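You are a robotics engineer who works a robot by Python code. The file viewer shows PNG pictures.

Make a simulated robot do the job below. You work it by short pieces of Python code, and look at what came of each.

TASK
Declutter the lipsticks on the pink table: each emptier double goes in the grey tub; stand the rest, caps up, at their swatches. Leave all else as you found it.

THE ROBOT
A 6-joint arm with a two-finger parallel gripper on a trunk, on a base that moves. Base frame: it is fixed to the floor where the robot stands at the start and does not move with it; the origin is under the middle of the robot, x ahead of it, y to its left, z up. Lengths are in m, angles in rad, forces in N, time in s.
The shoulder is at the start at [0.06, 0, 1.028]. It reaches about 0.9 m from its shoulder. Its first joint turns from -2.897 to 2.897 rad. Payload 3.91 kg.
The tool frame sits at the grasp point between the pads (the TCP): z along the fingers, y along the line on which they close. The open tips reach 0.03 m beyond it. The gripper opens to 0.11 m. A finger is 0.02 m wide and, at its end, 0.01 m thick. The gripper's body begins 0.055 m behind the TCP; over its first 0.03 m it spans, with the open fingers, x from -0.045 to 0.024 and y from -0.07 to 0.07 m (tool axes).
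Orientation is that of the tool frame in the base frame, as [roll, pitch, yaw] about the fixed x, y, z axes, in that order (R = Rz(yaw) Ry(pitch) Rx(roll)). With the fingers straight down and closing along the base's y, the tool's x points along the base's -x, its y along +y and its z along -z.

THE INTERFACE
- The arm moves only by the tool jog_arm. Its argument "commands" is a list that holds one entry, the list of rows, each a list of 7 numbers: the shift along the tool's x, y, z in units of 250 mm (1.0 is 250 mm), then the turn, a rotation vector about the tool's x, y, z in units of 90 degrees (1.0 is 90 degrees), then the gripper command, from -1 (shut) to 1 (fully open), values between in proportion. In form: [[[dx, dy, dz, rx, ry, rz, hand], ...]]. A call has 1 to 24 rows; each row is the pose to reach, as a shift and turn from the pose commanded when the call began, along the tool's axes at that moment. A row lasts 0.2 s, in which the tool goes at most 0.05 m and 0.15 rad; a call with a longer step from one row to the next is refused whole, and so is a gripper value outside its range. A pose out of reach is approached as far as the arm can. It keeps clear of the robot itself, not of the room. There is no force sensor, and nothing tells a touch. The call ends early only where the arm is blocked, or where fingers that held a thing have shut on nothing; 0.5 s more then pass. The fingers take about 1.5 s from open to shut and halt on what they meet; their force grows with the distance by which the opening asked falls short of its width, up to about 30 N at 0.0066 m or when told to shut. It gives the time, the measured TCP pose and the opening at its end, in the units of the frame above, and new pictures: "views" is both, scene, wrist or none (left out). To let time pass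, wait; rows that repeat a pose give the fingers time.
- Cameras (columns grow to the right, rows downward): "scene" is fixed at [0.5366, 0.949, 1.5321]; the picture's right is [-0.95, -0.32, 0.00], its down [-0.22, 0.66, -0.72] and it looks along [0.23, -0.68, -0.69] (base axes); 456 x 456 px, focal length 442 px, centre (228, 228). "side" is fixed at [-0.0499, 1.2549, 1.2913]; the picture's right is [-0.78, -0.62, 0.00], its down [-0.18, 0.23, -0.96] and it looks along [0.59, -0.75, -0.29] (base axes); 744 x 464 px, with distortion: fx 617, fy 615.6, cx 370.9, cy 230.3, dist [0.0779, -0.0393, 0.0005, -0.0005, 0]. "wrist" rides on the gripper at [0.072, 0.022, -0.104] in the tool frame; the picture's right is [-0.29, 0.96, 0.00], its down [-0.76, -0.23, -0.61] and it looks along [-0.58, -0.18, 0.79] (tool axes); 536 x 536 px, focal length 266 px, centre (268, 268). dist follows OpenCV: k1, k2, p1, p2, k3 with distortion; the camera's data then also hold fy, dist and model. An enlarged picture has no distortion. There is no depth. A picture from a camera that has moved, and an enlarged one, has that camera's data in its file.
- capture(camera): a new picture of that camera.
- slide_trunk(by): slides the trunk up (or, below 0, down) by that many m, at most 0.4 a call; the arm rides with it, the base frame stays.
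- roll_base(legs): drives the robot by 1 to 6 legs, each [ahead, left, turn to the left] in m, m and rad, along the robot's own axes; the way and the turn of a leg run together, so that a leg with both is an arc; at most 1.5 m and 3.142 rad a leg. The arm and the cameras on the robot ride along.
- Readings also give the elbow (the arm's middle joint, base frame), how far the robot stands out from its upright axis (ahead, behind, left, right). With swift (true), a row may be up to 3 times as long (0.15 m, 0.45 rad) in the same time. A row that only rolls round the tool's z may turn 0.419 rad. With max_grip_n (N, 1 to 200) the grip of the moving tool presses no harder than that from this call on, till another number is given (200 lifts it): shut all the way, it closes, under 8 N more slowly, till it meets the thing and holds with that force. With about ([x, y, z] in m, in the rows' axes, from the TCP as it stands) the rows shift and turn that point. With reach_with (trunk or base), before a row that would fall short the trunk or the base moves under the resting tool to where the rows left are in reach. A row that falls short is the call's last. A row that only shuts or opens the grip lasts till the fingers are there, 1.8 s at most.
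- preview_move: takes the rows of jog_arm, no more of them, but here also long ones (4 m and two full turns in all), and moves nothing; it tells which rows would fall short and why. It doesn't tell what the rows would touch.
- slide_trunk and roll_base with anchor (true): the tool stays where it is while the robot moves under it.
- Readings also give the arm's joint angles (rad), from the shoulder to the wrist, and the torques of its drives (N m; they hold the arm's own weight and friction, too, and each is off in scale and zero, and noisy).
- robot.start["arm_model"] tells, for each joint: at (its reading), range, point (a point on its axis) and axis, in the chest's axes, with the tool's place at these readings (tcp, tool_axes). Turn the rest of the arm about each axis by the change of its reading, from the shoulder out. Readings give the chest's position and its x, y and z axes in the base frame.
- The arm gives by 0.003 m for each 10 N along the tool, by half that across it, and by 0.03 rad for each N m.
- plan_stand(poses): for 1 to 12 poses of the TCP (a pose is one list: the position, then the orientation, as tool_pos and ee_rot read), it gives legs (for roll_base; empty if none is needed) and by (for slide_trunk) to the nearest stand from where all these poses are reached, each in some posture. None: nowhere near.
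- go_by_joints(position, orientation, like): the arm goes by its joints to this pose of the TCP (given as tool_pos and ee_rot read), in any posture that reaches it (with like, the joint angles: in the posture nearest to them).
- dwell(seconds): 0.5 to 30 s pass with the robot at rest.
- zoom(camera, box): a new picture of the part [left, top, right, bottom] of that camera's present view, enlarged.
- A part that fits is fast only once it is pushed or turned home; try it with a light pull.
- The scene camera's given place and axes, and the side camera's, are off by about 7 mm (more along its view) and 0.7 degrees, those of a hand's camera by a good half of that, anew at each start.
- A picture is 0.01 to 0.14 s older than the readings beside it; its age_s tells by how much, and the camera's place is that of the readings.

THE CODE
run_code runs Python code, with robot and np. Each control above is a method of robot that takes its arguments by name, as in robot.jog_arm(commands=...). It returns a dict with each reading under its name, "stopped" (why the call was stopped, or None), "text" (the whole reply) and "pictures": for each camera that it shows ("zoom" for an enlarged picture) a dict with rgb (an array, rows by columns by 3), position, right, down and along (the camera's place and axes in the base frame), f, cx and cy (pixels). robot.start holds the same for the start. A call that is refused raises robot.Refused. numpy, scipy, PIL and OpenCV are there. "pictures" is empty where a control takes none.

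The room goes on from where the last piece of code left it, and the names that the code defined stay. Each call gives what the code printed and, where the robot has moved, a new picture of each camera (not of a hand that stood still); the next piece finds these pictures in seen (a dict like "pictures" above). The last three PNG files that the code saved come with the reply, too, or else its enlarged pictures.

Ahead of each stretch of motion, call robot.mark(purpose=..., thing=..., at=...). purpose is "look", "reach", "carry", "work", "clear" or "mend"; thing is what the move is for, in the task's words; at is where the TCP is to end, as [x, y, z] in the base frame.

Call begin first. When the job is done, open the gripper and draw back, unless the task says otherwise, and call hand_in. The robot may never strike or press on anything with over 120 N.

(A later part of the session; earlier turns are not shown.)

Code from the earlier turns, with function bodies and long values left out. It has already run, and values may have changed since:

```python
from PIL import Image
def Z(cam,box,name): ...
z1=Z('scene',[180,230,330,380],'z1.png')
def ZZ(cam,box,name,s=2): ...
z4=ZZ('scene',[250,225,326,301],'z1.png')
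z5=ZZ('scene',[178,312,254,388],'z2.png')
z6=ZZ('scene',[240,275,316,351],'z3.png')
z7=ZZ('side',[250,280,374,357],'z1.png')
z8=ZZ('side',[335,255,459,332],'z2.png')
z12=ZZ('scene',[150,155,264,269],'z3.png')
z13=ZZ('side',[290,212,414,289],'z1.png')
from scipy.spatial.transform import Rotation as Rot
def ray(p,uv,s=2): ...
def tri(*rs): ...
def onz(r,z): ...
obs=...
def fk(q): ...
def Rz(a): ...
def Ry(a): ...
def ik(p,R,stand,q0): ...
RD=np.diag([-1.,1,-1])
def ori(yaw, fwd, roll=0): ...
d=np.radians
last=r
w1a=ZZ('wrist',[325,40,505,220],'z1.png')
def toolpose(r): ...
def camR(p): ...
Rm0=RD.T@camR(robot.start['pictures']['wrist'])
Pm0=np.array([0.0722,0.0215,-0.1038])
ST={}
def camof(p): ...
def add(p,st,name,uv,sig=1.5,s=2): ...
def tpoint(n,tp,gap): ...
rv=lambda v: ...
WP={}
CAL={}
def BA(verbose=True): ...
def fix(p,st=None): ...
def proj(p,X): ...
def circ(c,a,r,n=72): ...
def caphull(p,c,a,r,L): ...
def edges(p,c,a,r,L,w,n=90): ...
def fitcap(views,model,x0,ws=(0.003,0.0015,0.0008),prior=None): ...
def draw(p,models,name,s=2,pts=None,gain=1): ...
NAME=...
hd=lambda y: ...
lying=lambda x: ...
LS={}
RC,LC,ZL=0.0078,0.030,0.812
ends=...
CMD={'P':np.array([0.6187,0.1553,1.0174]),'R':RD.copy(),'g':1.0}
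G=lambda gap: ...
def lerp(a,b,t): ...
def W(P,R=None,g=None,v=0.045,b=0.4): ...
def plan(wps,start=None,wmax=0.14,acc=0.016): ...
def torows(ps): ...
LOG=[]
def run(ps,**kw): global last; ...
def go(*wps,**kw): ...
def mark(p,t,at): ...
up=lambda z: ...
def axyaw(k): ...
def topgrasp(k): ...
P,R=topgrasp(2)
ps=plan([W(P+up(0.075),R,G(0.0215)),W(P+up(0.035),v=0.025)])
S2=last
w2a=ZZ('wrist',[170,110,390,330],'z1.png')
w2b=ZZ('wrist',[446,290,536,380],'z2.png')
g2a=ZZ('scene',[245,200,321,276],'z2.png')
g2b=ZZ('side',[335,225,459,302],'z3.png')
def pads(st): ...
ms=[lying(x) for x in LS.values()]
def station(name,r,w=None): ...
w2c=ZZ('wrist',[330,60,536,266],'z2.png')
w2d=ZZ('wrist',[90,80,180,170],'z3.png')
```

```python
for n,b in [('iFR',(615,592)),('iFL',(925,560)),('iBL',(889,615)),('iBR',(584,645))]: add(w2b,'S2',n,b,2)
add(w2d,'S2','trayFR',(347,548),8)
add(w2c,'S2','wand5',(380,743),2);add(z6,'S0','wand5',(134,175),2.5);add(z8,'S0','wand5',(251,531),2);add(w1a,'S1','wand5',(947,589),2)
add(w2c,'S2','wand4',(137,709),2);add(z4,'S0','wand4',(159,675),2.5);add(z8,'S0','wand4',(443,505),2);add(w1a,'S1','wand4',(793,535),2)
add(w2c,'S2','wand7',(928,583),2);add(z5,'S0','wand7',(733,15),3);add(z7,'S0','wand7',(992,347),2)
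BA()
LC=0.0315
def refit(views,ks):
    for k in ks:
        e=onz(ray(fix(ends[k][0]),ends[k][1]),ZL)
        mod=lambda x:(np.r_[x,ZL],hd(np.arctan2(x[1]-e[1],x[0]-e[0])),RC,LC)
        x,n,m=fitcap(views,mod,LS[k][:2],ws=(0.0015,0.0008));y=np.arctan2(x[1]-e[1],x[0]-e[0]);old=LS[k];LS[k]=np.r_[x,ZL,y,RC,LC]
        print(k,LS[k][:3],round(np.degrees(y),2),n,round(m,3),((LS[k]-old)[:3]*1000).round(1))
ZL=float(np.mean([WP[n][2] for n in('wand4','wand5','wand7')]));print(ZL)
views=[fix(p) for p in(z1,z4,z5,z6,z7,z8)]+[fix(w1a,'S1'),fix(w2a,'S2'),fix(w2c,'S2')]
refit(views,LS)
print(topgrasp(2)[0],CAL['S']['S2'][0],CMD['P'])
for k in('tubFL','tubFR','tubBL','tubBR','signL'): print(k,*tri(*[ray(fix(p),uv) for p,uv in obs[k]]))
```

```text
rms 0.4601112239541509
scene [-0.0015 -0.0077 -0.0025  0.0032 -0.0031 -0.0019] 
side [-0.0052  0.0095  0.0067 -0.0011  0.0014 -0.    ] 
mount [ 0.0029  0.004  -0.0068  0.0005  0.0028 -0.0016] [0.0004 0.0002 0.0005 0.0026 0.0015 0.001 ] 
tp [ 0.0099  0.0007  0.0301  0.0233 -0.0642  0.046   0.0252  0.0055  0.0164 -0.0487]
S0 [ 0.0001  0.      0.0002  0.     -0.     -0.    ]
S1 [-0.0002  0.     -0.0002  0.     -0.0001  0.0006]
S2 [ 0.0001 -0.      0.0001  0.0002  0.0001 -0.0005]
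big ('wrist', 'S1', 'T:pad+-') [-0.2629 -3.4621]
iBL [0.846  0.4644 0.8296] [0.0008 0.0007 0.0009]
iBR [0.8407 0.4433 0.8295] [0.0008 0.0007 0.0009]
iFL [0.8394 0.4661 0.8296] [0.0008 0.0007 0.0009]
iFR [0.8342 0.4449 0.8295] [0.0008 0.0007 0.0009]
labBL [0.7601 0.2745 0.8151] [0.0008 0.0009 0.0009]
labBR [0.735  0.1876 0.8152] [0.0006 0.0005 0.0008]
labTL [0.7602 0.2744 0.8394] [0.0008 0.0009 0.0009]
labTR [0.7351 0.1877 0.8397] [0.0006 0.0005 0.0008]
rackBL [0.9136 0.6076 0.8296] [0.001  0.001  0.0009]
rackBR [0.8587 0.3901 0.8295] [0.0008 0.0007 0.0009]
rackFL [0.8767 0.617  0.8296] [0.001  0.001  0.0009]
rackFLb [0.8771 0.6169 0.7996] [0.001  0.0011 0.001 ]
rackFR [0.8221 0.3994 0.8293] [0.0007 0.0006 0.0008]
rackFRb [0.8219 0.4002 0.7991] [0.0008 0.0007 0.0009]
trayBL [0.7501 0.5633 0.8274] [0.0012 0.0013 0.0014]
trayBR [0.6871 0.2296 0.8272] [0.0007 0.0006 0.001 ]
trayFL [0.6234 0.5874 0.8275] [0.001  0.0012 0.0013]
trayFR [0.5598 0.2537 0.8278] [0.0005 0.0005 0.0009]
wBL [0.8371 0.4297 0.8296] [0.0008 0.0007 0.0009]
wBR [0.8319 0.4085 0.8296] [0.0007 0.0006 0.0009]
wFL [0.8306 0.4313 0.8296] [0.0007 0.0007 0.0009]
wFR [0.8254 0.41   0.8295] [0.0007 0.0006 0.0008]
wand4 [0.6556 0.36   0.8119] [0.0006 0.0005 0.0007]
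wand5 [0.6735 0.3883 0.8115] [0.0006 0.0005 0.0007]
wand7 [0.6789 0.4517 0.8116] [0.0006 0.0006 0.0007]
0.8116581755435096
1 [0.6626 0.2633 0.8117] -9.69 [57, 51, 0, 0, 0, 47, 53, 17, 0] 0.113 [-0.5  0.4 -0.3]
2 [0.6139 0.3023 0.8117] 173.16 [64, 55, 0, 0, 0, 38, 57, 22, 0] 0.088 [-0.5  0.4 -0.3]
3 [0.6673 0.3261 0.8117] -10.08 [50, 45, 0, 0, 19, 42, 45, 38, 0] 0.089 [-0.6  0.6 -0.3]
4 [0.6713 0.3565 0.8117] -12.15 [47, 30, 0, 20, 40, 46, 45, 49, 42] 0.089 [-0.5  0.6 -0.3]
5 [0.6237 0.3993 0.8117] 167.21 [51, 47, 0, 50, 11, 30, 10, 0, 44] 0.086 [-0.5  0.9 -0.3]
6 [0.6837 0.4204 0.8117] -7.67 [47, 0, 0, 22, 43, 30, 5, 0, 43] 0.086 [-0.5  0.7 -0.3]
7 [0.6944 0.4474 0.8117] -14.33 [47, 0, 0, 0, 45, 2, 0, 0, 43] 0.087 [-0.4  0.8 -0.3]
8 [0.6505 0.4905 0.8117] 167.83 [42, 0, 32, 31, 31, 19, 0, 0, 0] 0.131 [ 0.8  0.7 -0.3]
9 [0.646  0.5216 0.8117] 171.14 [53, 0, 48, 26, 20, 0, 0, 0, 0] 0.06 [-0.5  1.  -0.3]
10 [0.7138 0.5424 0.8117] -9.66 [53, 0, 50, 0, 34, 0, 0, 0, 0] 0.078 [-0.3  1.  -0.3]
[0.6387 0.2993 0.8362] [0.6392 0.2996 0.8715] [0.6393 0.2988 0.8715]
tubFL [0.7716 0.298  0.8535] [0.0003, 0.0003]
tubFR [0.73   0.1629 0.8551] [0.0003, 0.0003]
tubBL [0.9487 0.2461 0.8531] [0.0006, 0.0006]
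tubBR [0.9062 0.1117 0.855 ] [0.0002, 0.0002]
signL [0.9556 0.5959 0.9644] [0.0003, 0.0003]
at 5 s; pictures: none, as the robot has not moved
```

```python
print('tub floor corner',tri(ray(fix(z13),(767,404)),ray(fix(z12),(365,281))))
P,R=topgrasp(2)
def grip(): return [(None,None,-1)]
ps=plan([W(P+[0,-0.0004,0.0003],R,v=0.014)]);ps.append((ps[-1][0],ps[-1][1],-1))
run(ps,max_grip_n=15)
p=ZZ('wrist',[170,110,390,330],'z1.png')
```

```text
tub floor corner (array([0.9047, 0.1171, 0.807 ]), [0.0001, 0.0001])
5 rows t 6.7 pos [0.6392 0.2993 0.837 ] err mm [0.5 0.4 0.5] rot [-0.002  0.004  0.003] gap 0.0149 q [0.003, 0.71, 0.0, 1.758, 0.0, 0.675, 0.113] stop None
z1.png {'f': 648.6, 'cx': 238.8, 'cy': 384.9} (536, 536, 3)
at 7 s; pictures: scene, wrist, side, z1.png
```

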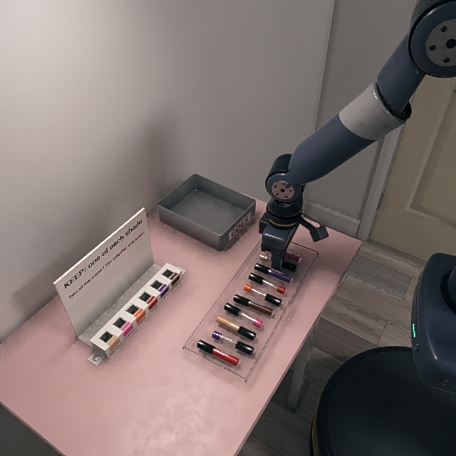

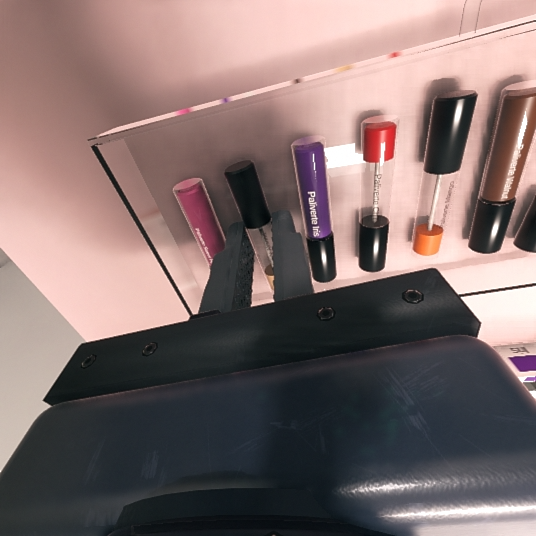

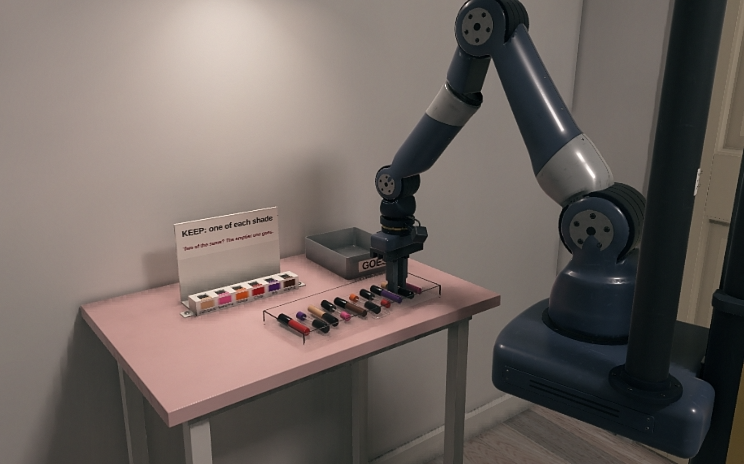

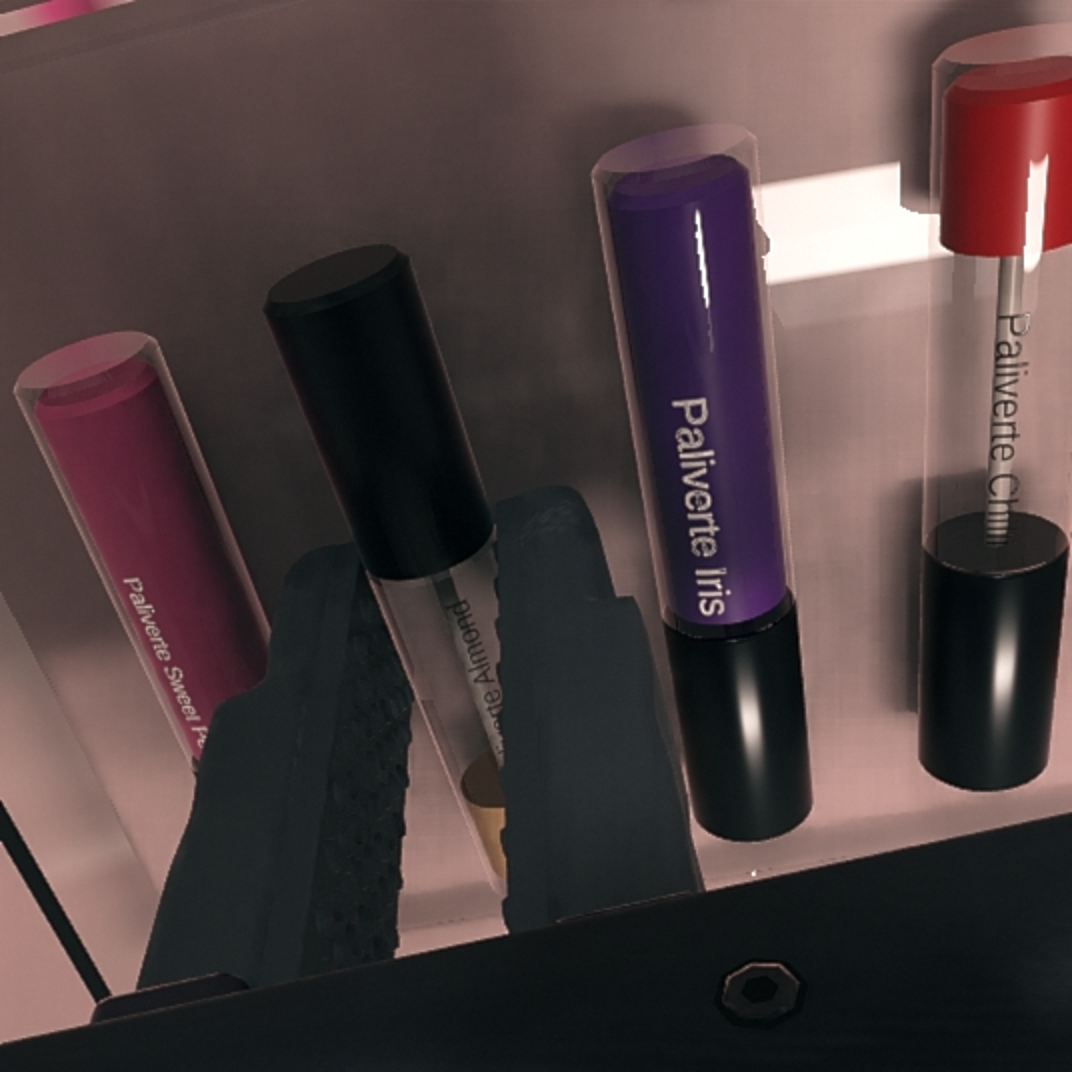

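```python
TUBC=np.array([0.839,0.2047,0]);TY=d(-16.2)
slot={2:(0.028,-0.032),4:(-0.028,-0.011),7:(0.028,0.011),9:(-0.028,0.032)}
def totub(k,z=0.8378):
    T=TUBC+Rz(TY)@np.r_[slot[k],z];R=ori(TY,0);P=CMD['P']
    mark('carry',NAME[k]+' lipstick to the grey tub',T)
    return go(W(np.r_[P[:2],0.915],v=0.035),W(np.r_[T[:2],0.915],R),W(T+up(0.012),v=0.03),W(T,v=0.01))
totub(2)
a=ZZ('scene',[170,160,246,236],'z1.png');b=ZZ('wrist',[150,100,410,360],'z2.png')
```

```text
13 rows t 9.5 pos [0.8571 0.1656 0.8423] err mm [ 0.1 -0.6  4.5] rot [ 0.001 -0.001  0.004] gap 0.0149 q [0.215, 1.192, 0.0, 0.728, 0.003, 1.22, 0.063] stop None
t: 9.5
tool_pos: [0.8571, 0.1656, 0.8423]
ee_rot: [3.14, 0.001, 2.863]
finger_gap: 0.0149
joint angles: [0.215, 1.192, 0.0, 0.728, 0.003, 1.22, 0.063]
joint torques: [0.54, -16.73, 0.3, -3.85, -0.09, -0.41, 0.08]
elbow: [0.556, 0.2301, 1.1904]
joints allow a turn about the tool's z of: [2.793, -2.967]
trunk travel left (down, up): [-0.468, 0.122]
robot x, y, heading: [0.1806, 0.2992, 0.003]
stands out: [0.727, 0.296, 0.296, 0.296]
chest position: [0.1801, 0.3009, 1.0285]
chest axes: [[1.0, -0.0001, -0.0006], [0.0001, 1.0, -0.0003], [0.0006, 0.0003, 1.0]]
Traceback (most recent call last):
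  File "code20", line 8, in <module>
    totub(2)
    ~~~~~^^^
  File "code20", line 7, in totub
    return go(W(np.r_[P[:2],0.915],v=0.035),W(np.r_[T[:2],0.915],R),W(T+up(0.012),v=0.03),W(T,v=0.01))
  File "code15", line 39, in go
    def go(*wps,**kw): return run(plan(list(wps)),**kw)
                              ~~~^^^^^^^^^^^^^^^^^^^^^^
  File "code15", line 37, in run
    if r['stopped'] or np.linalg.norm(e)>0.004: print(r['text']);raise RuntimeError('move fell short')
                                                                 ^^^^^^^^^^^^^^^^^^^^^^^^^^^^^^^^^^^^^
RuntimeError: move fell short
at 10 s; pictures: scene, wrist, side
```

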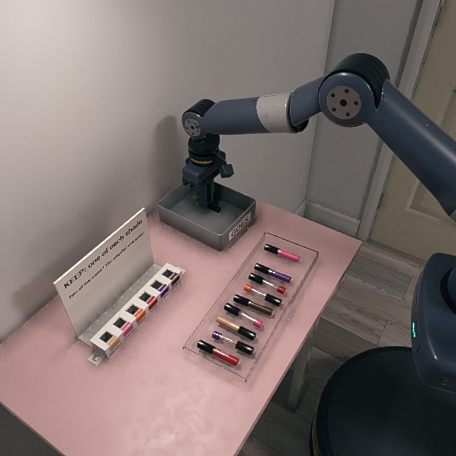

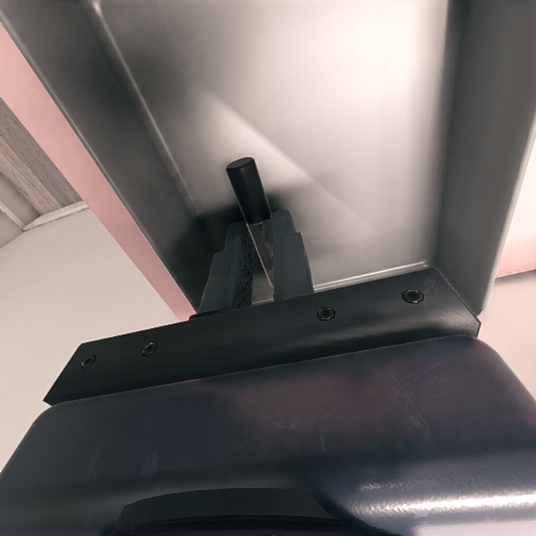

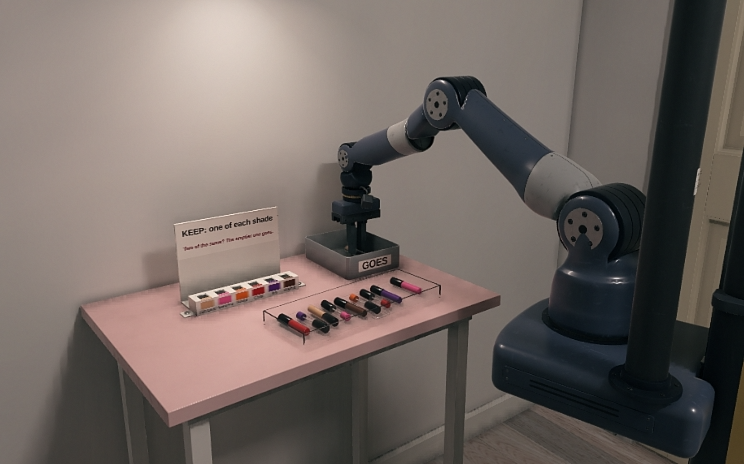

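```python
S3=last
w3=ZZ('wrist',[170,110,390,330],'z1.png')
def pose_now(w):
    P,R=toolpose(last);R2=camR(w)@Rm0.T;P2=np.array(w['position'])-R2@Pm0
    pf,Rf=fk(np.array(last['joint angles']));pf=pf+np.array([0.179,0.2996,1.028])
    print('read-cmd',((P-CMD['P'])*1000).round(1),'cam-cmd',((P2-CMD['P'])*1000).round(1),'fk-cmd',((pf-CMD['P'])*1000).round(1),'rot',Rot.from_matrix(R2@CMD['R'].T).as_rotvec())
    return ((P+P2+pf)/3,Rot.from_matrix([R,R2,Rf]).mean().as_matrix(),last['finger_gap'])
st=pose_now(w3)
a=ZZ('scene',[170,160,246,236],'z2.png');b=ZZ('side',[295,195,419,272],'z3.png')
scr=lambda st:[st[0]+(tpoint('T:s%d'%i,CAL['tp'],st[2])+circ(np.zeros(3),np.array([1.,0,0]),0.0025,12))@st[1].T for i in range(4)]
draw(fix(a),[],'z2.png',pts=pads(st)+scr(st),gain=1.8);draw(fix(b),[],'z3.png',pts=pads(st)+scr(st),gain=1.8)
```

```text
z1.png {'f': 648.6, 'cx': 238.8, 'cy': 384.9} (536, 536, 3)
read-cmd [ 0.1 -0.6  4.5] cam-cmd [-0.8 -1.4  4.3] fk-cmd [ 0.  -1.2  5. ] rot [ 0.0032 -0.0019  0.0019]
z2.png {'f': 2649.1, 'cx': 348.0, 'cy': 408.0} (456, 456, 3)
z3.png {'f': 3694.5, 'cx': 455.0, 'cy': 211.6} (462, 744, 3)
at 10 s; pictures: z1.png, z2.png, z3.png
```

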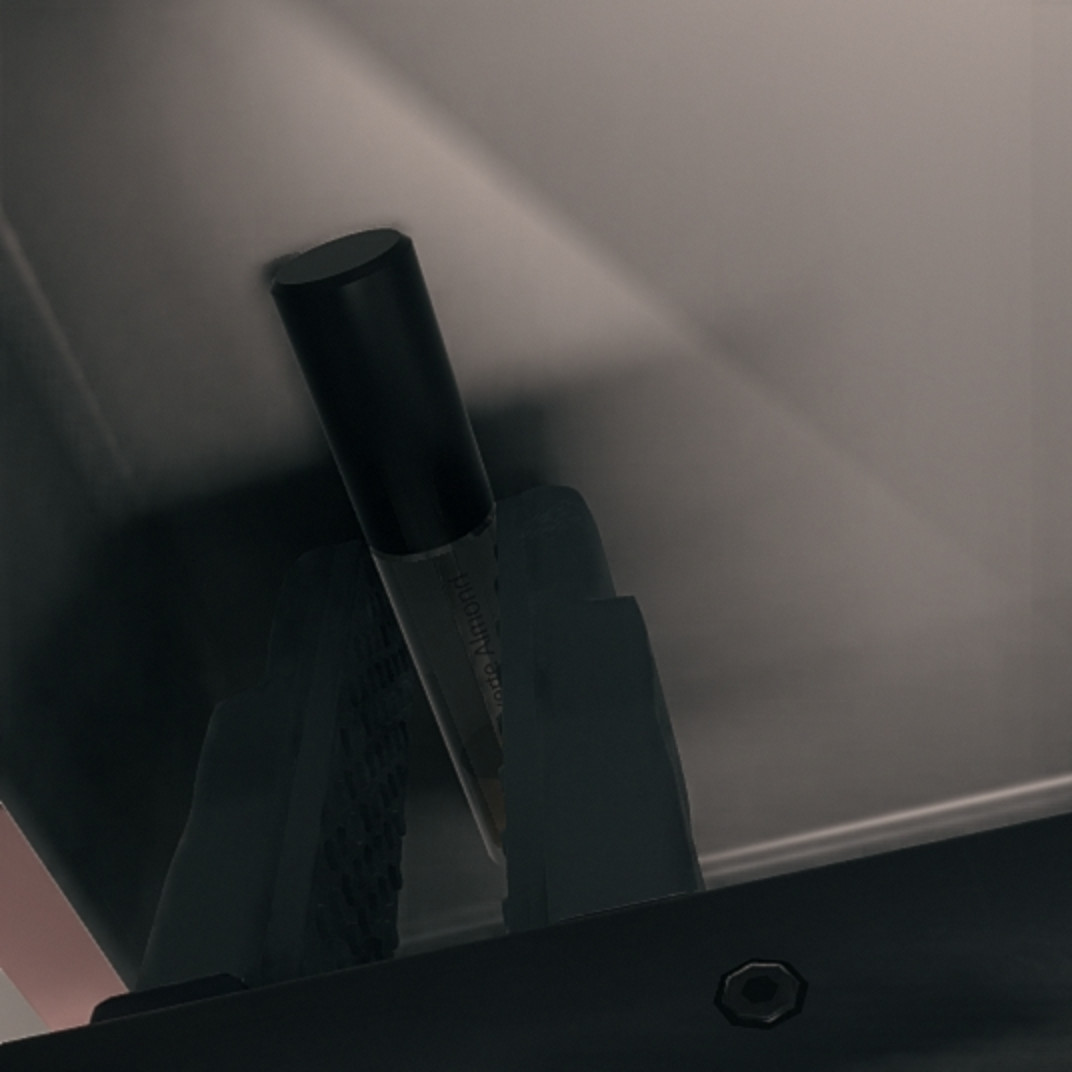

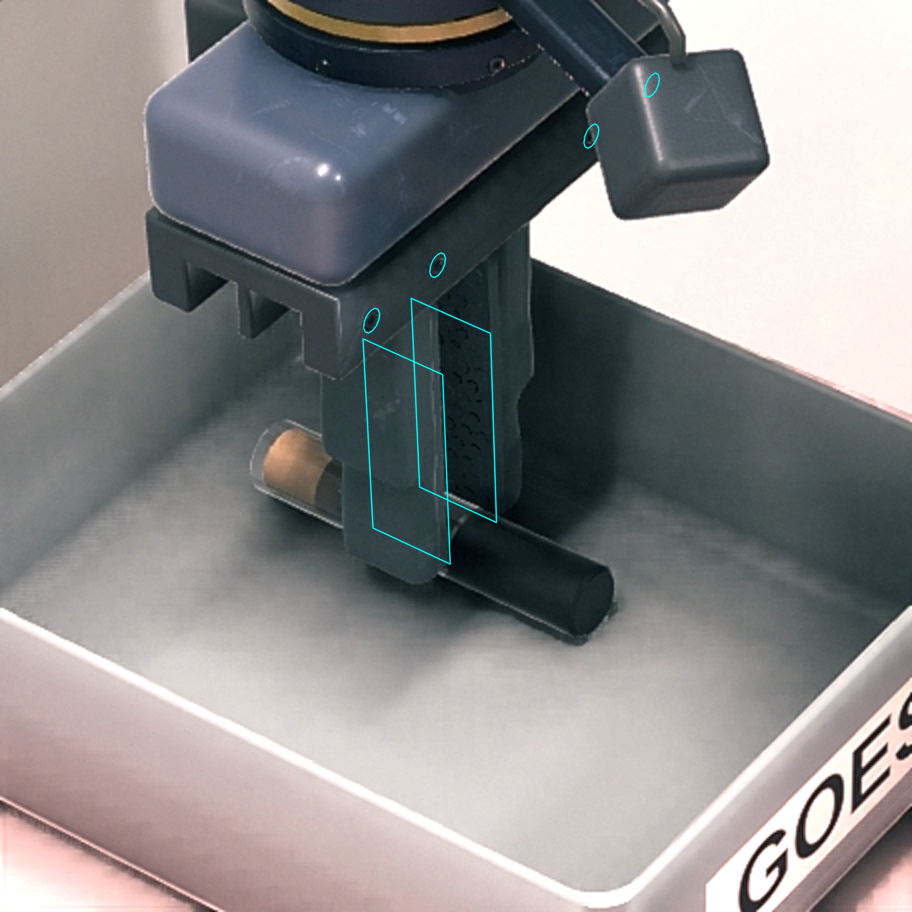

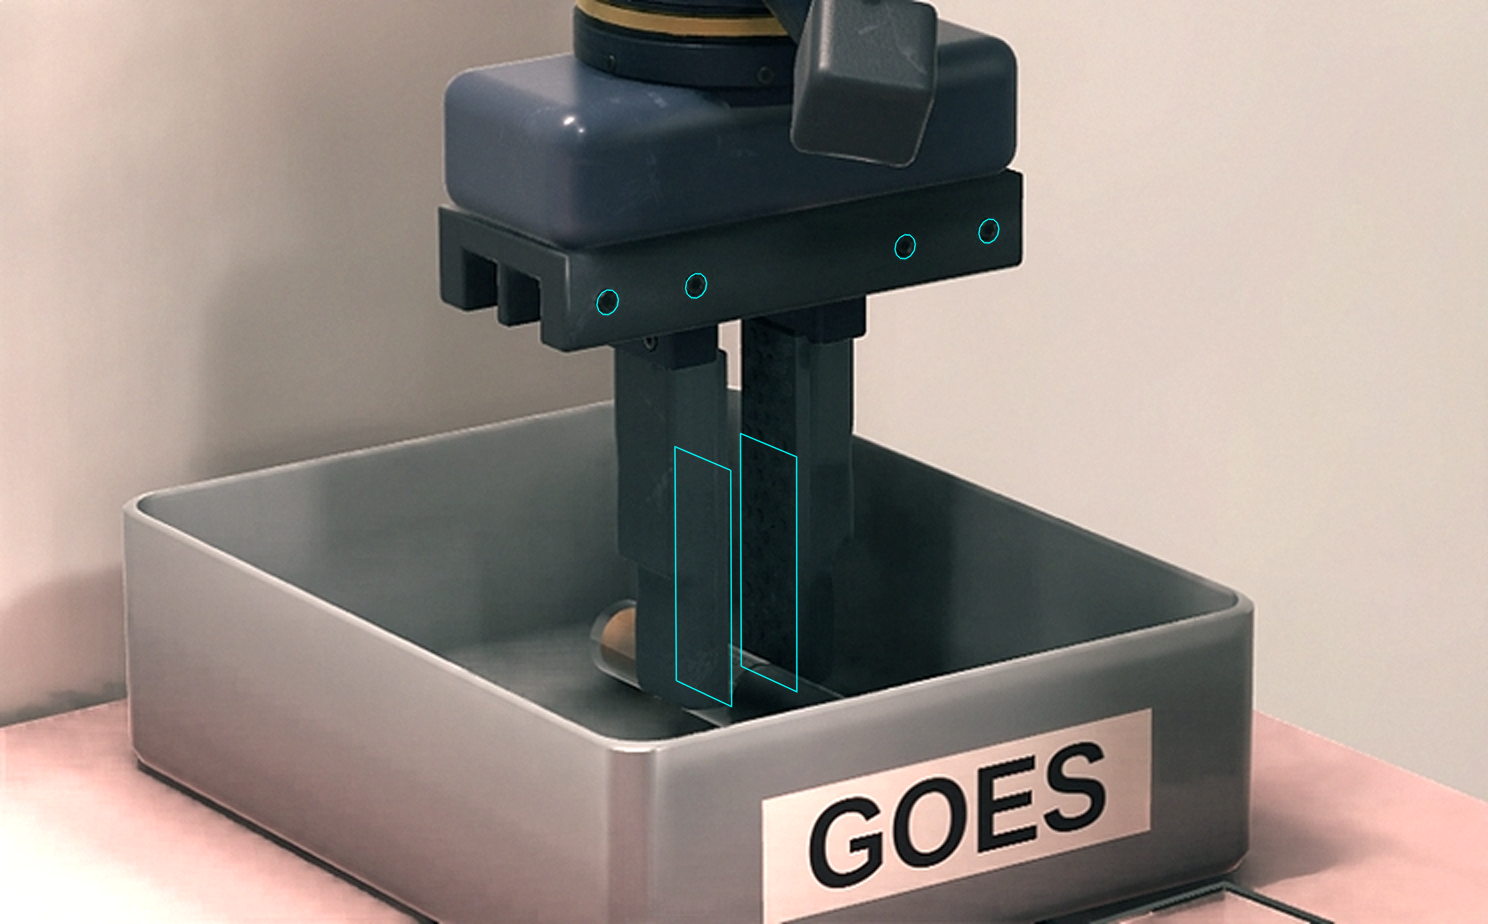

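```python
e1,er=tri(ray(fix(w3,st),(340,256)),ray(fix(a),(593,601)));print(e1,er,st[1].T@(e1-st[0]))
e2,er=tri(ray(fix(b),(618,637)),ray(fix(a),(272,455)));print(e2,er,st[1].T@(e2-st[0]))
T0=(np.zeros(3),np.eye(3),0.015)
o,dd=ray(fix(p,T0),(334,274));print('cap end at grasp, tool frame',o-dd*o[1]/dd[1],onz((o,dd),0.0248))
held=lambda x:(x[:3],Rz(x[4])@Ry(x[3])@np.array([1.,0,0]),RC,LC)
draw(fix(p,T0),[held(np.array([0.025,0,0.0248,0,0]))],'z1.png',gain=2)
ax=(e1-e2)/np.linalg.norm(e1-e2)
draw(fix(w3,st),[(e1-ax*LC/2,ax,RC,LC),(e1-ax*0.042,ax,RC,0.084)],'z2.png',gain=2)
draw(fix(a),[(e1-ax*LC/2,ax,RC,LC),(e1-ax*0.042,ax,RC,0.084)],'z3.png',gain=2)
print(S2['joint torques'],S3['joint torques'])
```

```text
[0.8174 0.1771 0.8124] [0.0002, 0.0002] [0.0411 0.0006 0.0299]
[0.8978 0.1542 0.8117] [0.0001, 0.0001] [-0.0425  0.0008  0.0308]
cap end at grasp, tool frame [0.0409 0.     0.0257] [0.0411 0.0002 0.0248]
[0.45, -15.25, 0.22, -4.59, -0.08, 0.19, 0.11] [0.54, -16.73, 0.3, -3.85, -0.09, -0.41, 0.08]
at 10 s; pictures: z1.png, z2.png, z3.png
```

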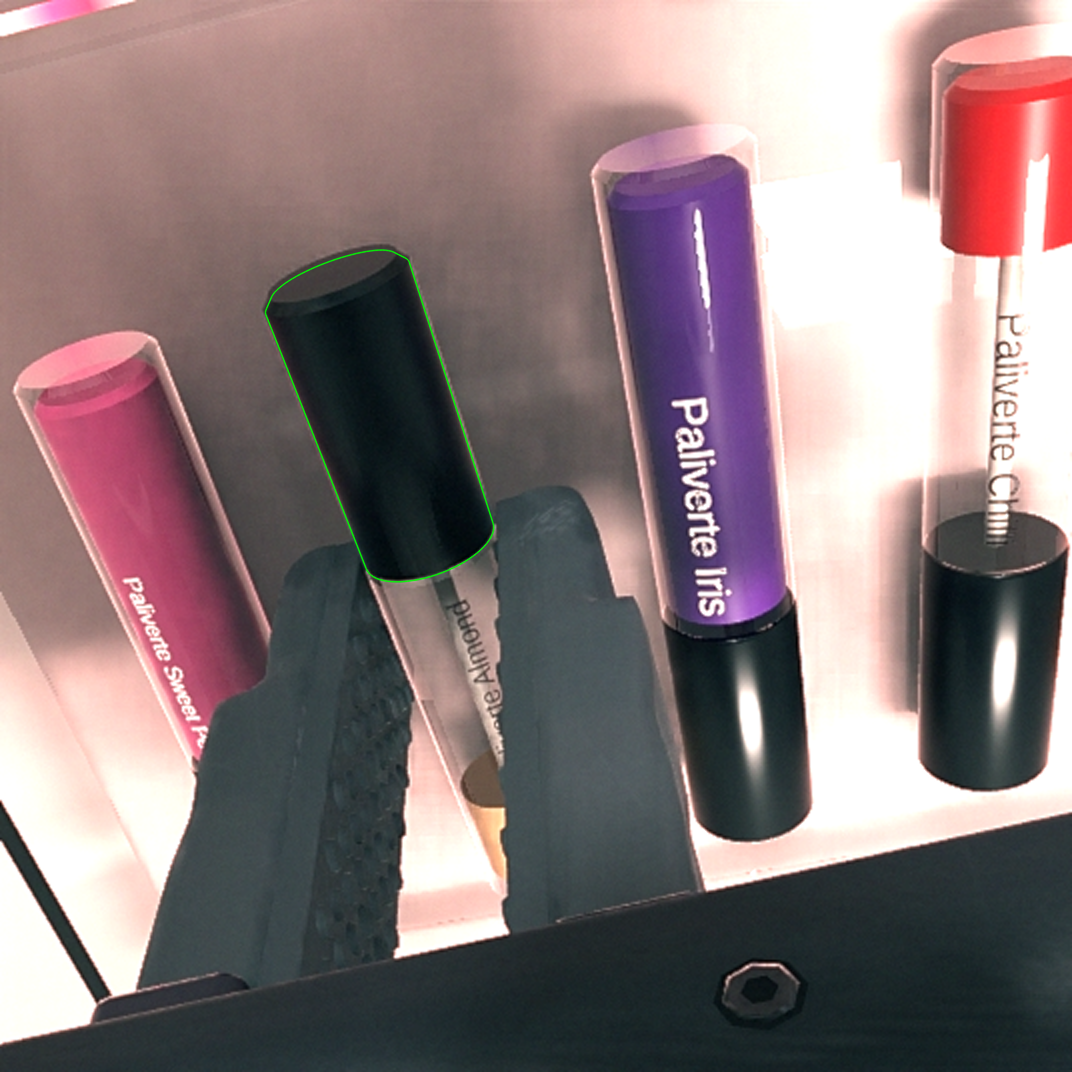

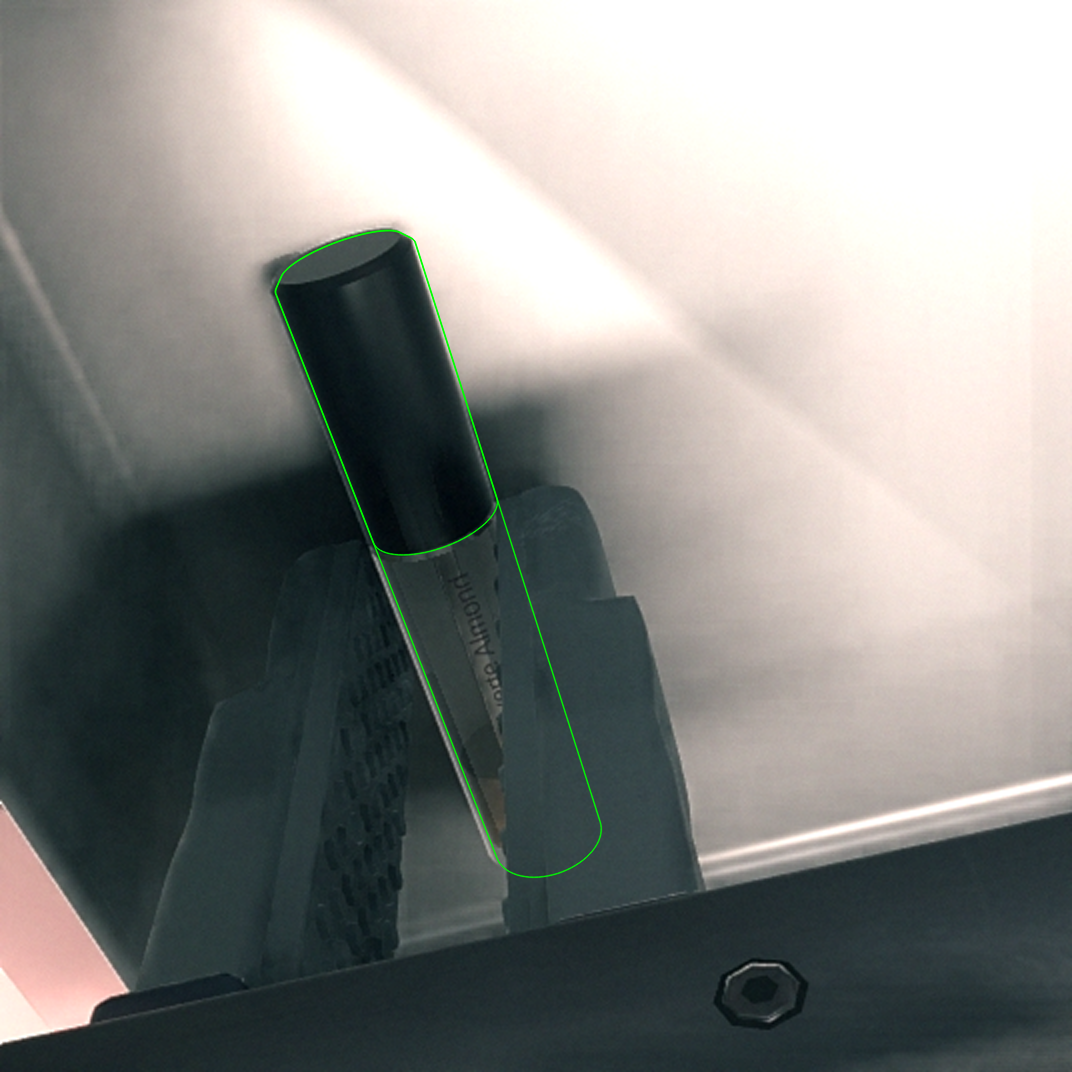

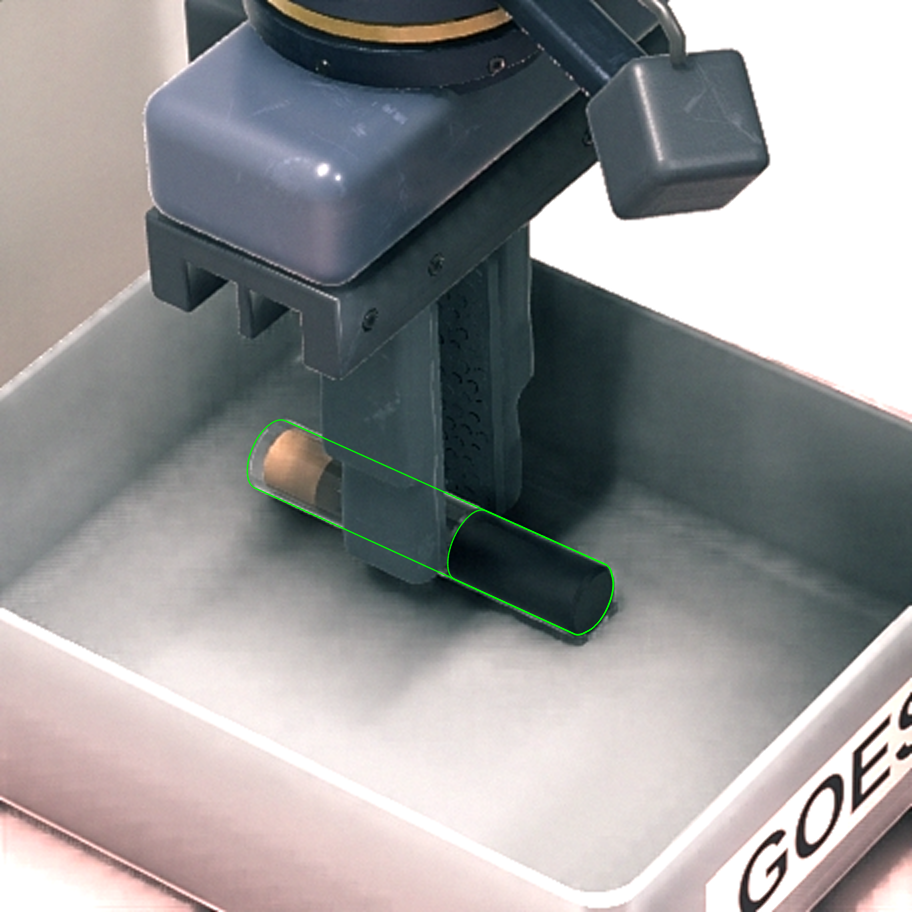

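```python
GO=G(0.0215)
def leave_tub_to(k,prev):
    P0=CMD['P'].copy()
    mark('clear',NAME[prev]+' lipstick',P0);run([(P0,CMD['R'],GO)])
    P,R=topgrasp(k);mark('reach',NAME[k]+' lipstick',P)
    go(W(np.r_[P0[:2],0.915],v=0.035),W(np.r_[P[:2],0.915],R),W(P+up(0.02),v=0.03))
def check_hover(k):
    w=ZZ('wrist',[170,110,390,330],'z1.png');st=pose_now(w);wf=fix(w,st)
    x,n,m=fitcap([wf],lambda x:(np.r_[x,ZL],hd(LS[k][3]),RC,LC),LS[k][:2],ws=(0.0015,0.0008));print('seen - model mm',(x-LS[k][:2])*1000,n,m,'in tool',st[1].T@(np.r_[x,ZL]-st[0]))
    draw(wf,[lying(LS[j]) for j in left]+[whole(LS[j]) for j in left],'z1.png',pts=pads(st))
    return w,st
whole=lambda x:(x[:3]-hd(x[3])*(0.042-LC/2),hd(x[3]),RC,0.084)
left=set(LS)-{2}
leave_tub_to(4,2);w,st=check_hover(4)
a=ZZ('scene',[150,155,264,269],'z2.png')
```

```text
1 rows t 10.3 pos [0.8567 0.1663 0.8373] err mm [-0.3  0.1 -0.5] rot [0.002 0.001 0.004] gap 0.0212 q [0.215, 1.197, 0.0, 0.731, 0.003, 1.211, 0.063] stop None
13 rows t 13.1 pos [0.6473 0.3625 0.8556] err mm [ 0.4  0.8 -0.6] rot [-0.001  0.002 -0.   ] gap 0.0212 q [-0.152, 0.688, 0.0, 1.709, 0.0, 0.747, 0.365] stop None
z1.png {'f': 648.6, 'cx': 238.8, 'cy': 384.9} (536, 536, 3)
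read-cmd [ 0.4  0.8 -0.6] cam-cmd [2.5 0.9 0.1] fk-cmd [0.1 0.3 0.1] rot [-0.0016  0.0012 -0.0017]
seen - model mm [-0.2912  0.7135] [36] 0.06529813082741008 in tool [-0.0238 -0.0001  0.0443]
z2.png {'f': 1766.1, 'cx': 312.0, 'cy': 292.0} (456, 456, 3)
at 13 s; pictures: scene, wrist, side, z1.png, z2.png
```

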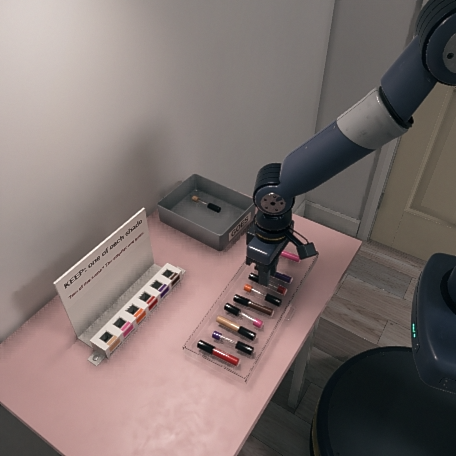

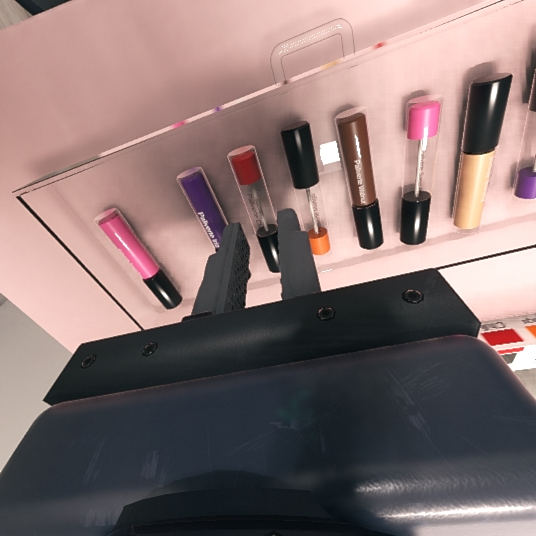

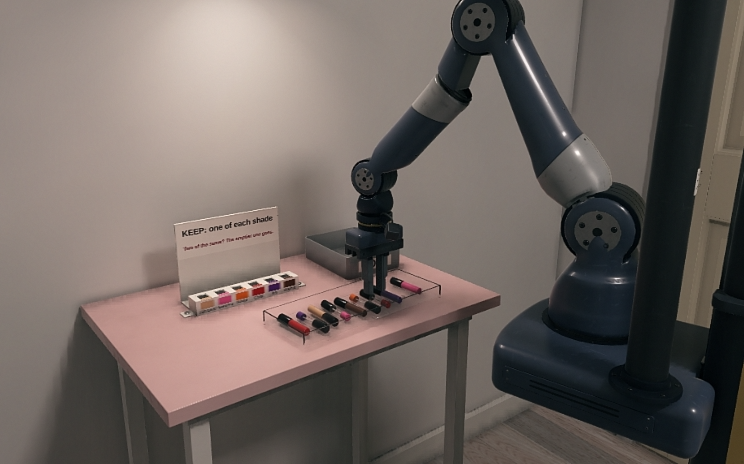

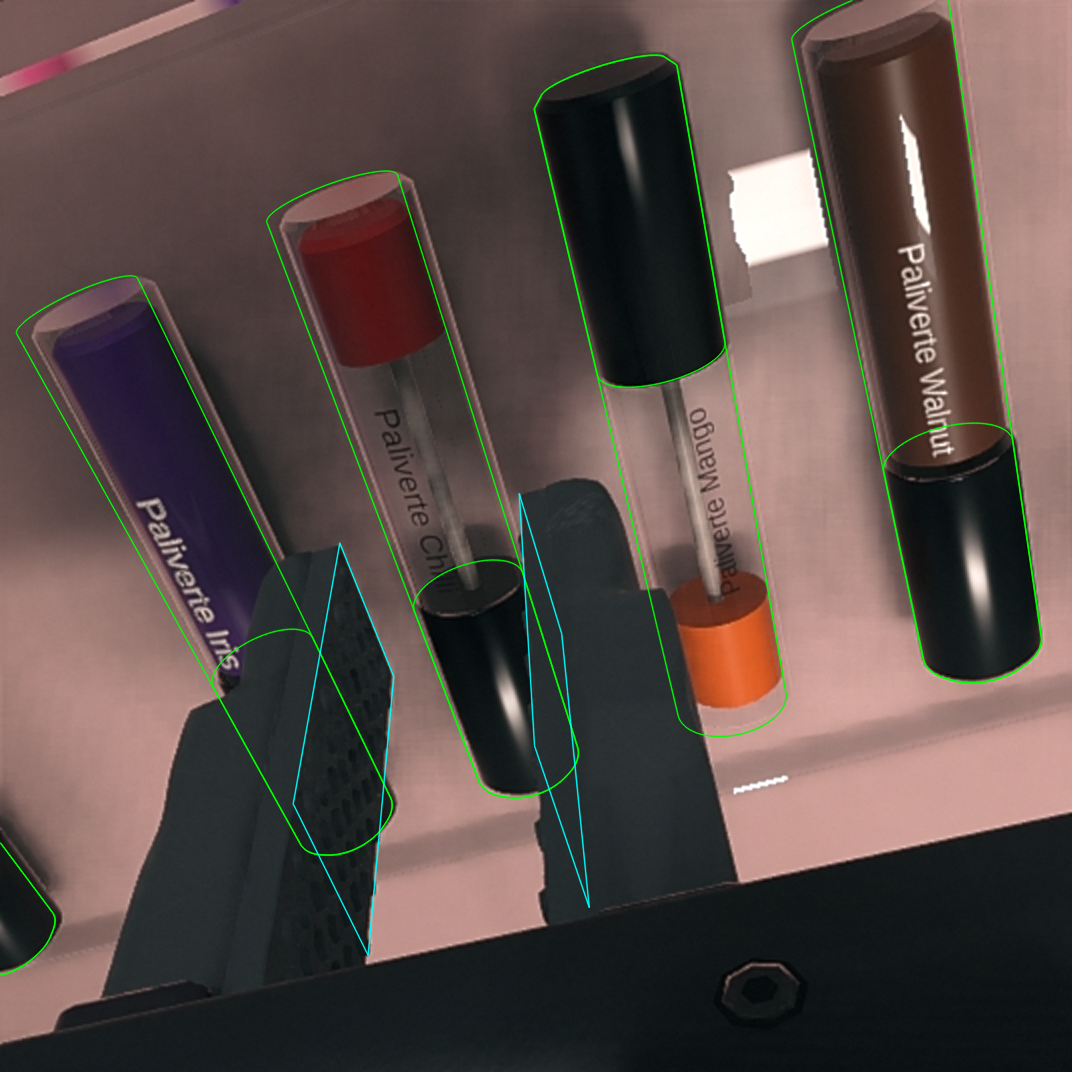

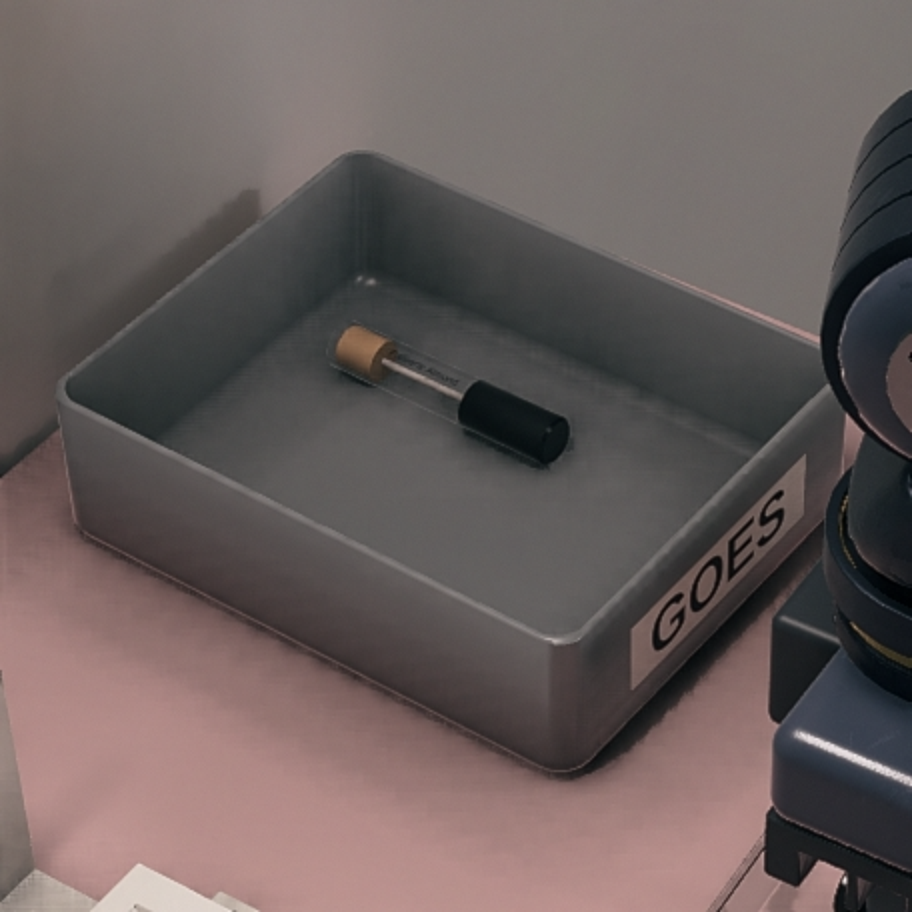

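```python
wf=fix(w,st)
for k,uv in [(3,(92,305)),(4,(346,200))]:
    e=onz(ray(wf,uv),ZL);print(k,np.degrees(np.arctan2(*(LS[k][:3]+[0,0.0005,0]-e)[1::-1])),np.linalg.norm(LS[k][:3]-e)+LC/2)
P,R=topgrasp(4);P=np.r_[P[:2],0.8352];R=ori(d(-12.9),0)
ps=plan([W(P,R,v=0.012)]);ps.append((P,R,-1));run(ps)
pa=ZZ('wrist',[170,110,390,330],'z1.png');pose_now(pa)
mark('carry','emptier Chilli lipstick to the grey tub',TUBC+Rz(TY)@np.r_[slot[4],0.837])
go(W(P+up(0.04),v=0.02))
pb=ZZ('wrist',[170,110,390,330],'z2.png')
m=np.array([-0.0238,0,0.0235,np.pi,RC,LC])
draw(fix(pa,T0),[lying(m),whole(m)],'z1.png',gain=1.5);draw(fix(pb,T0),[lying(m),whole(m)],'z2.png',gain=1.5)
```

```text
3 -11.072841145477971 0.08350712318043864
4 -12.973405757205759 0.08336232748055757
4 rows t 14.9 pos [0.6465 0.3633 0.836 ] err mm [-0.4  1.6  0.8] rot [ 0.001 -0.002  0.004] gap 0.015 q [-0.15, 0.733, 0.0, 1.717, 0.0, 0.688, 0.372] stop None
z1.png {'f': 648.6, 'cx': 238.8, 'cy': 384.9} (536, 536, 3)
read-cmd [-0.4  1.6  0.8] cam-cmd [-1.7 -1.1  1.2] fk-cmd [ 0.3 -0.5  0.9] rot [-0.0006 -0.0045  0.0034]
4 rows t 16.0 pos [0.6469 0.3632 0.8751] err mm [ 0.   1.5 -0.1] rot [ 0.001 -0.004  0.004] gap 0.015 q [-0.152, 0.641, 0.0, 1.705, -0.002, 0.791, 0.375] stop None
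z2.png {'f': 648.6, 'cx': 238.8, 'cy': 384.9} (536, 536, 3)
at 16 s; pictures: scene, wrist, side, z1.png, z2.png
```

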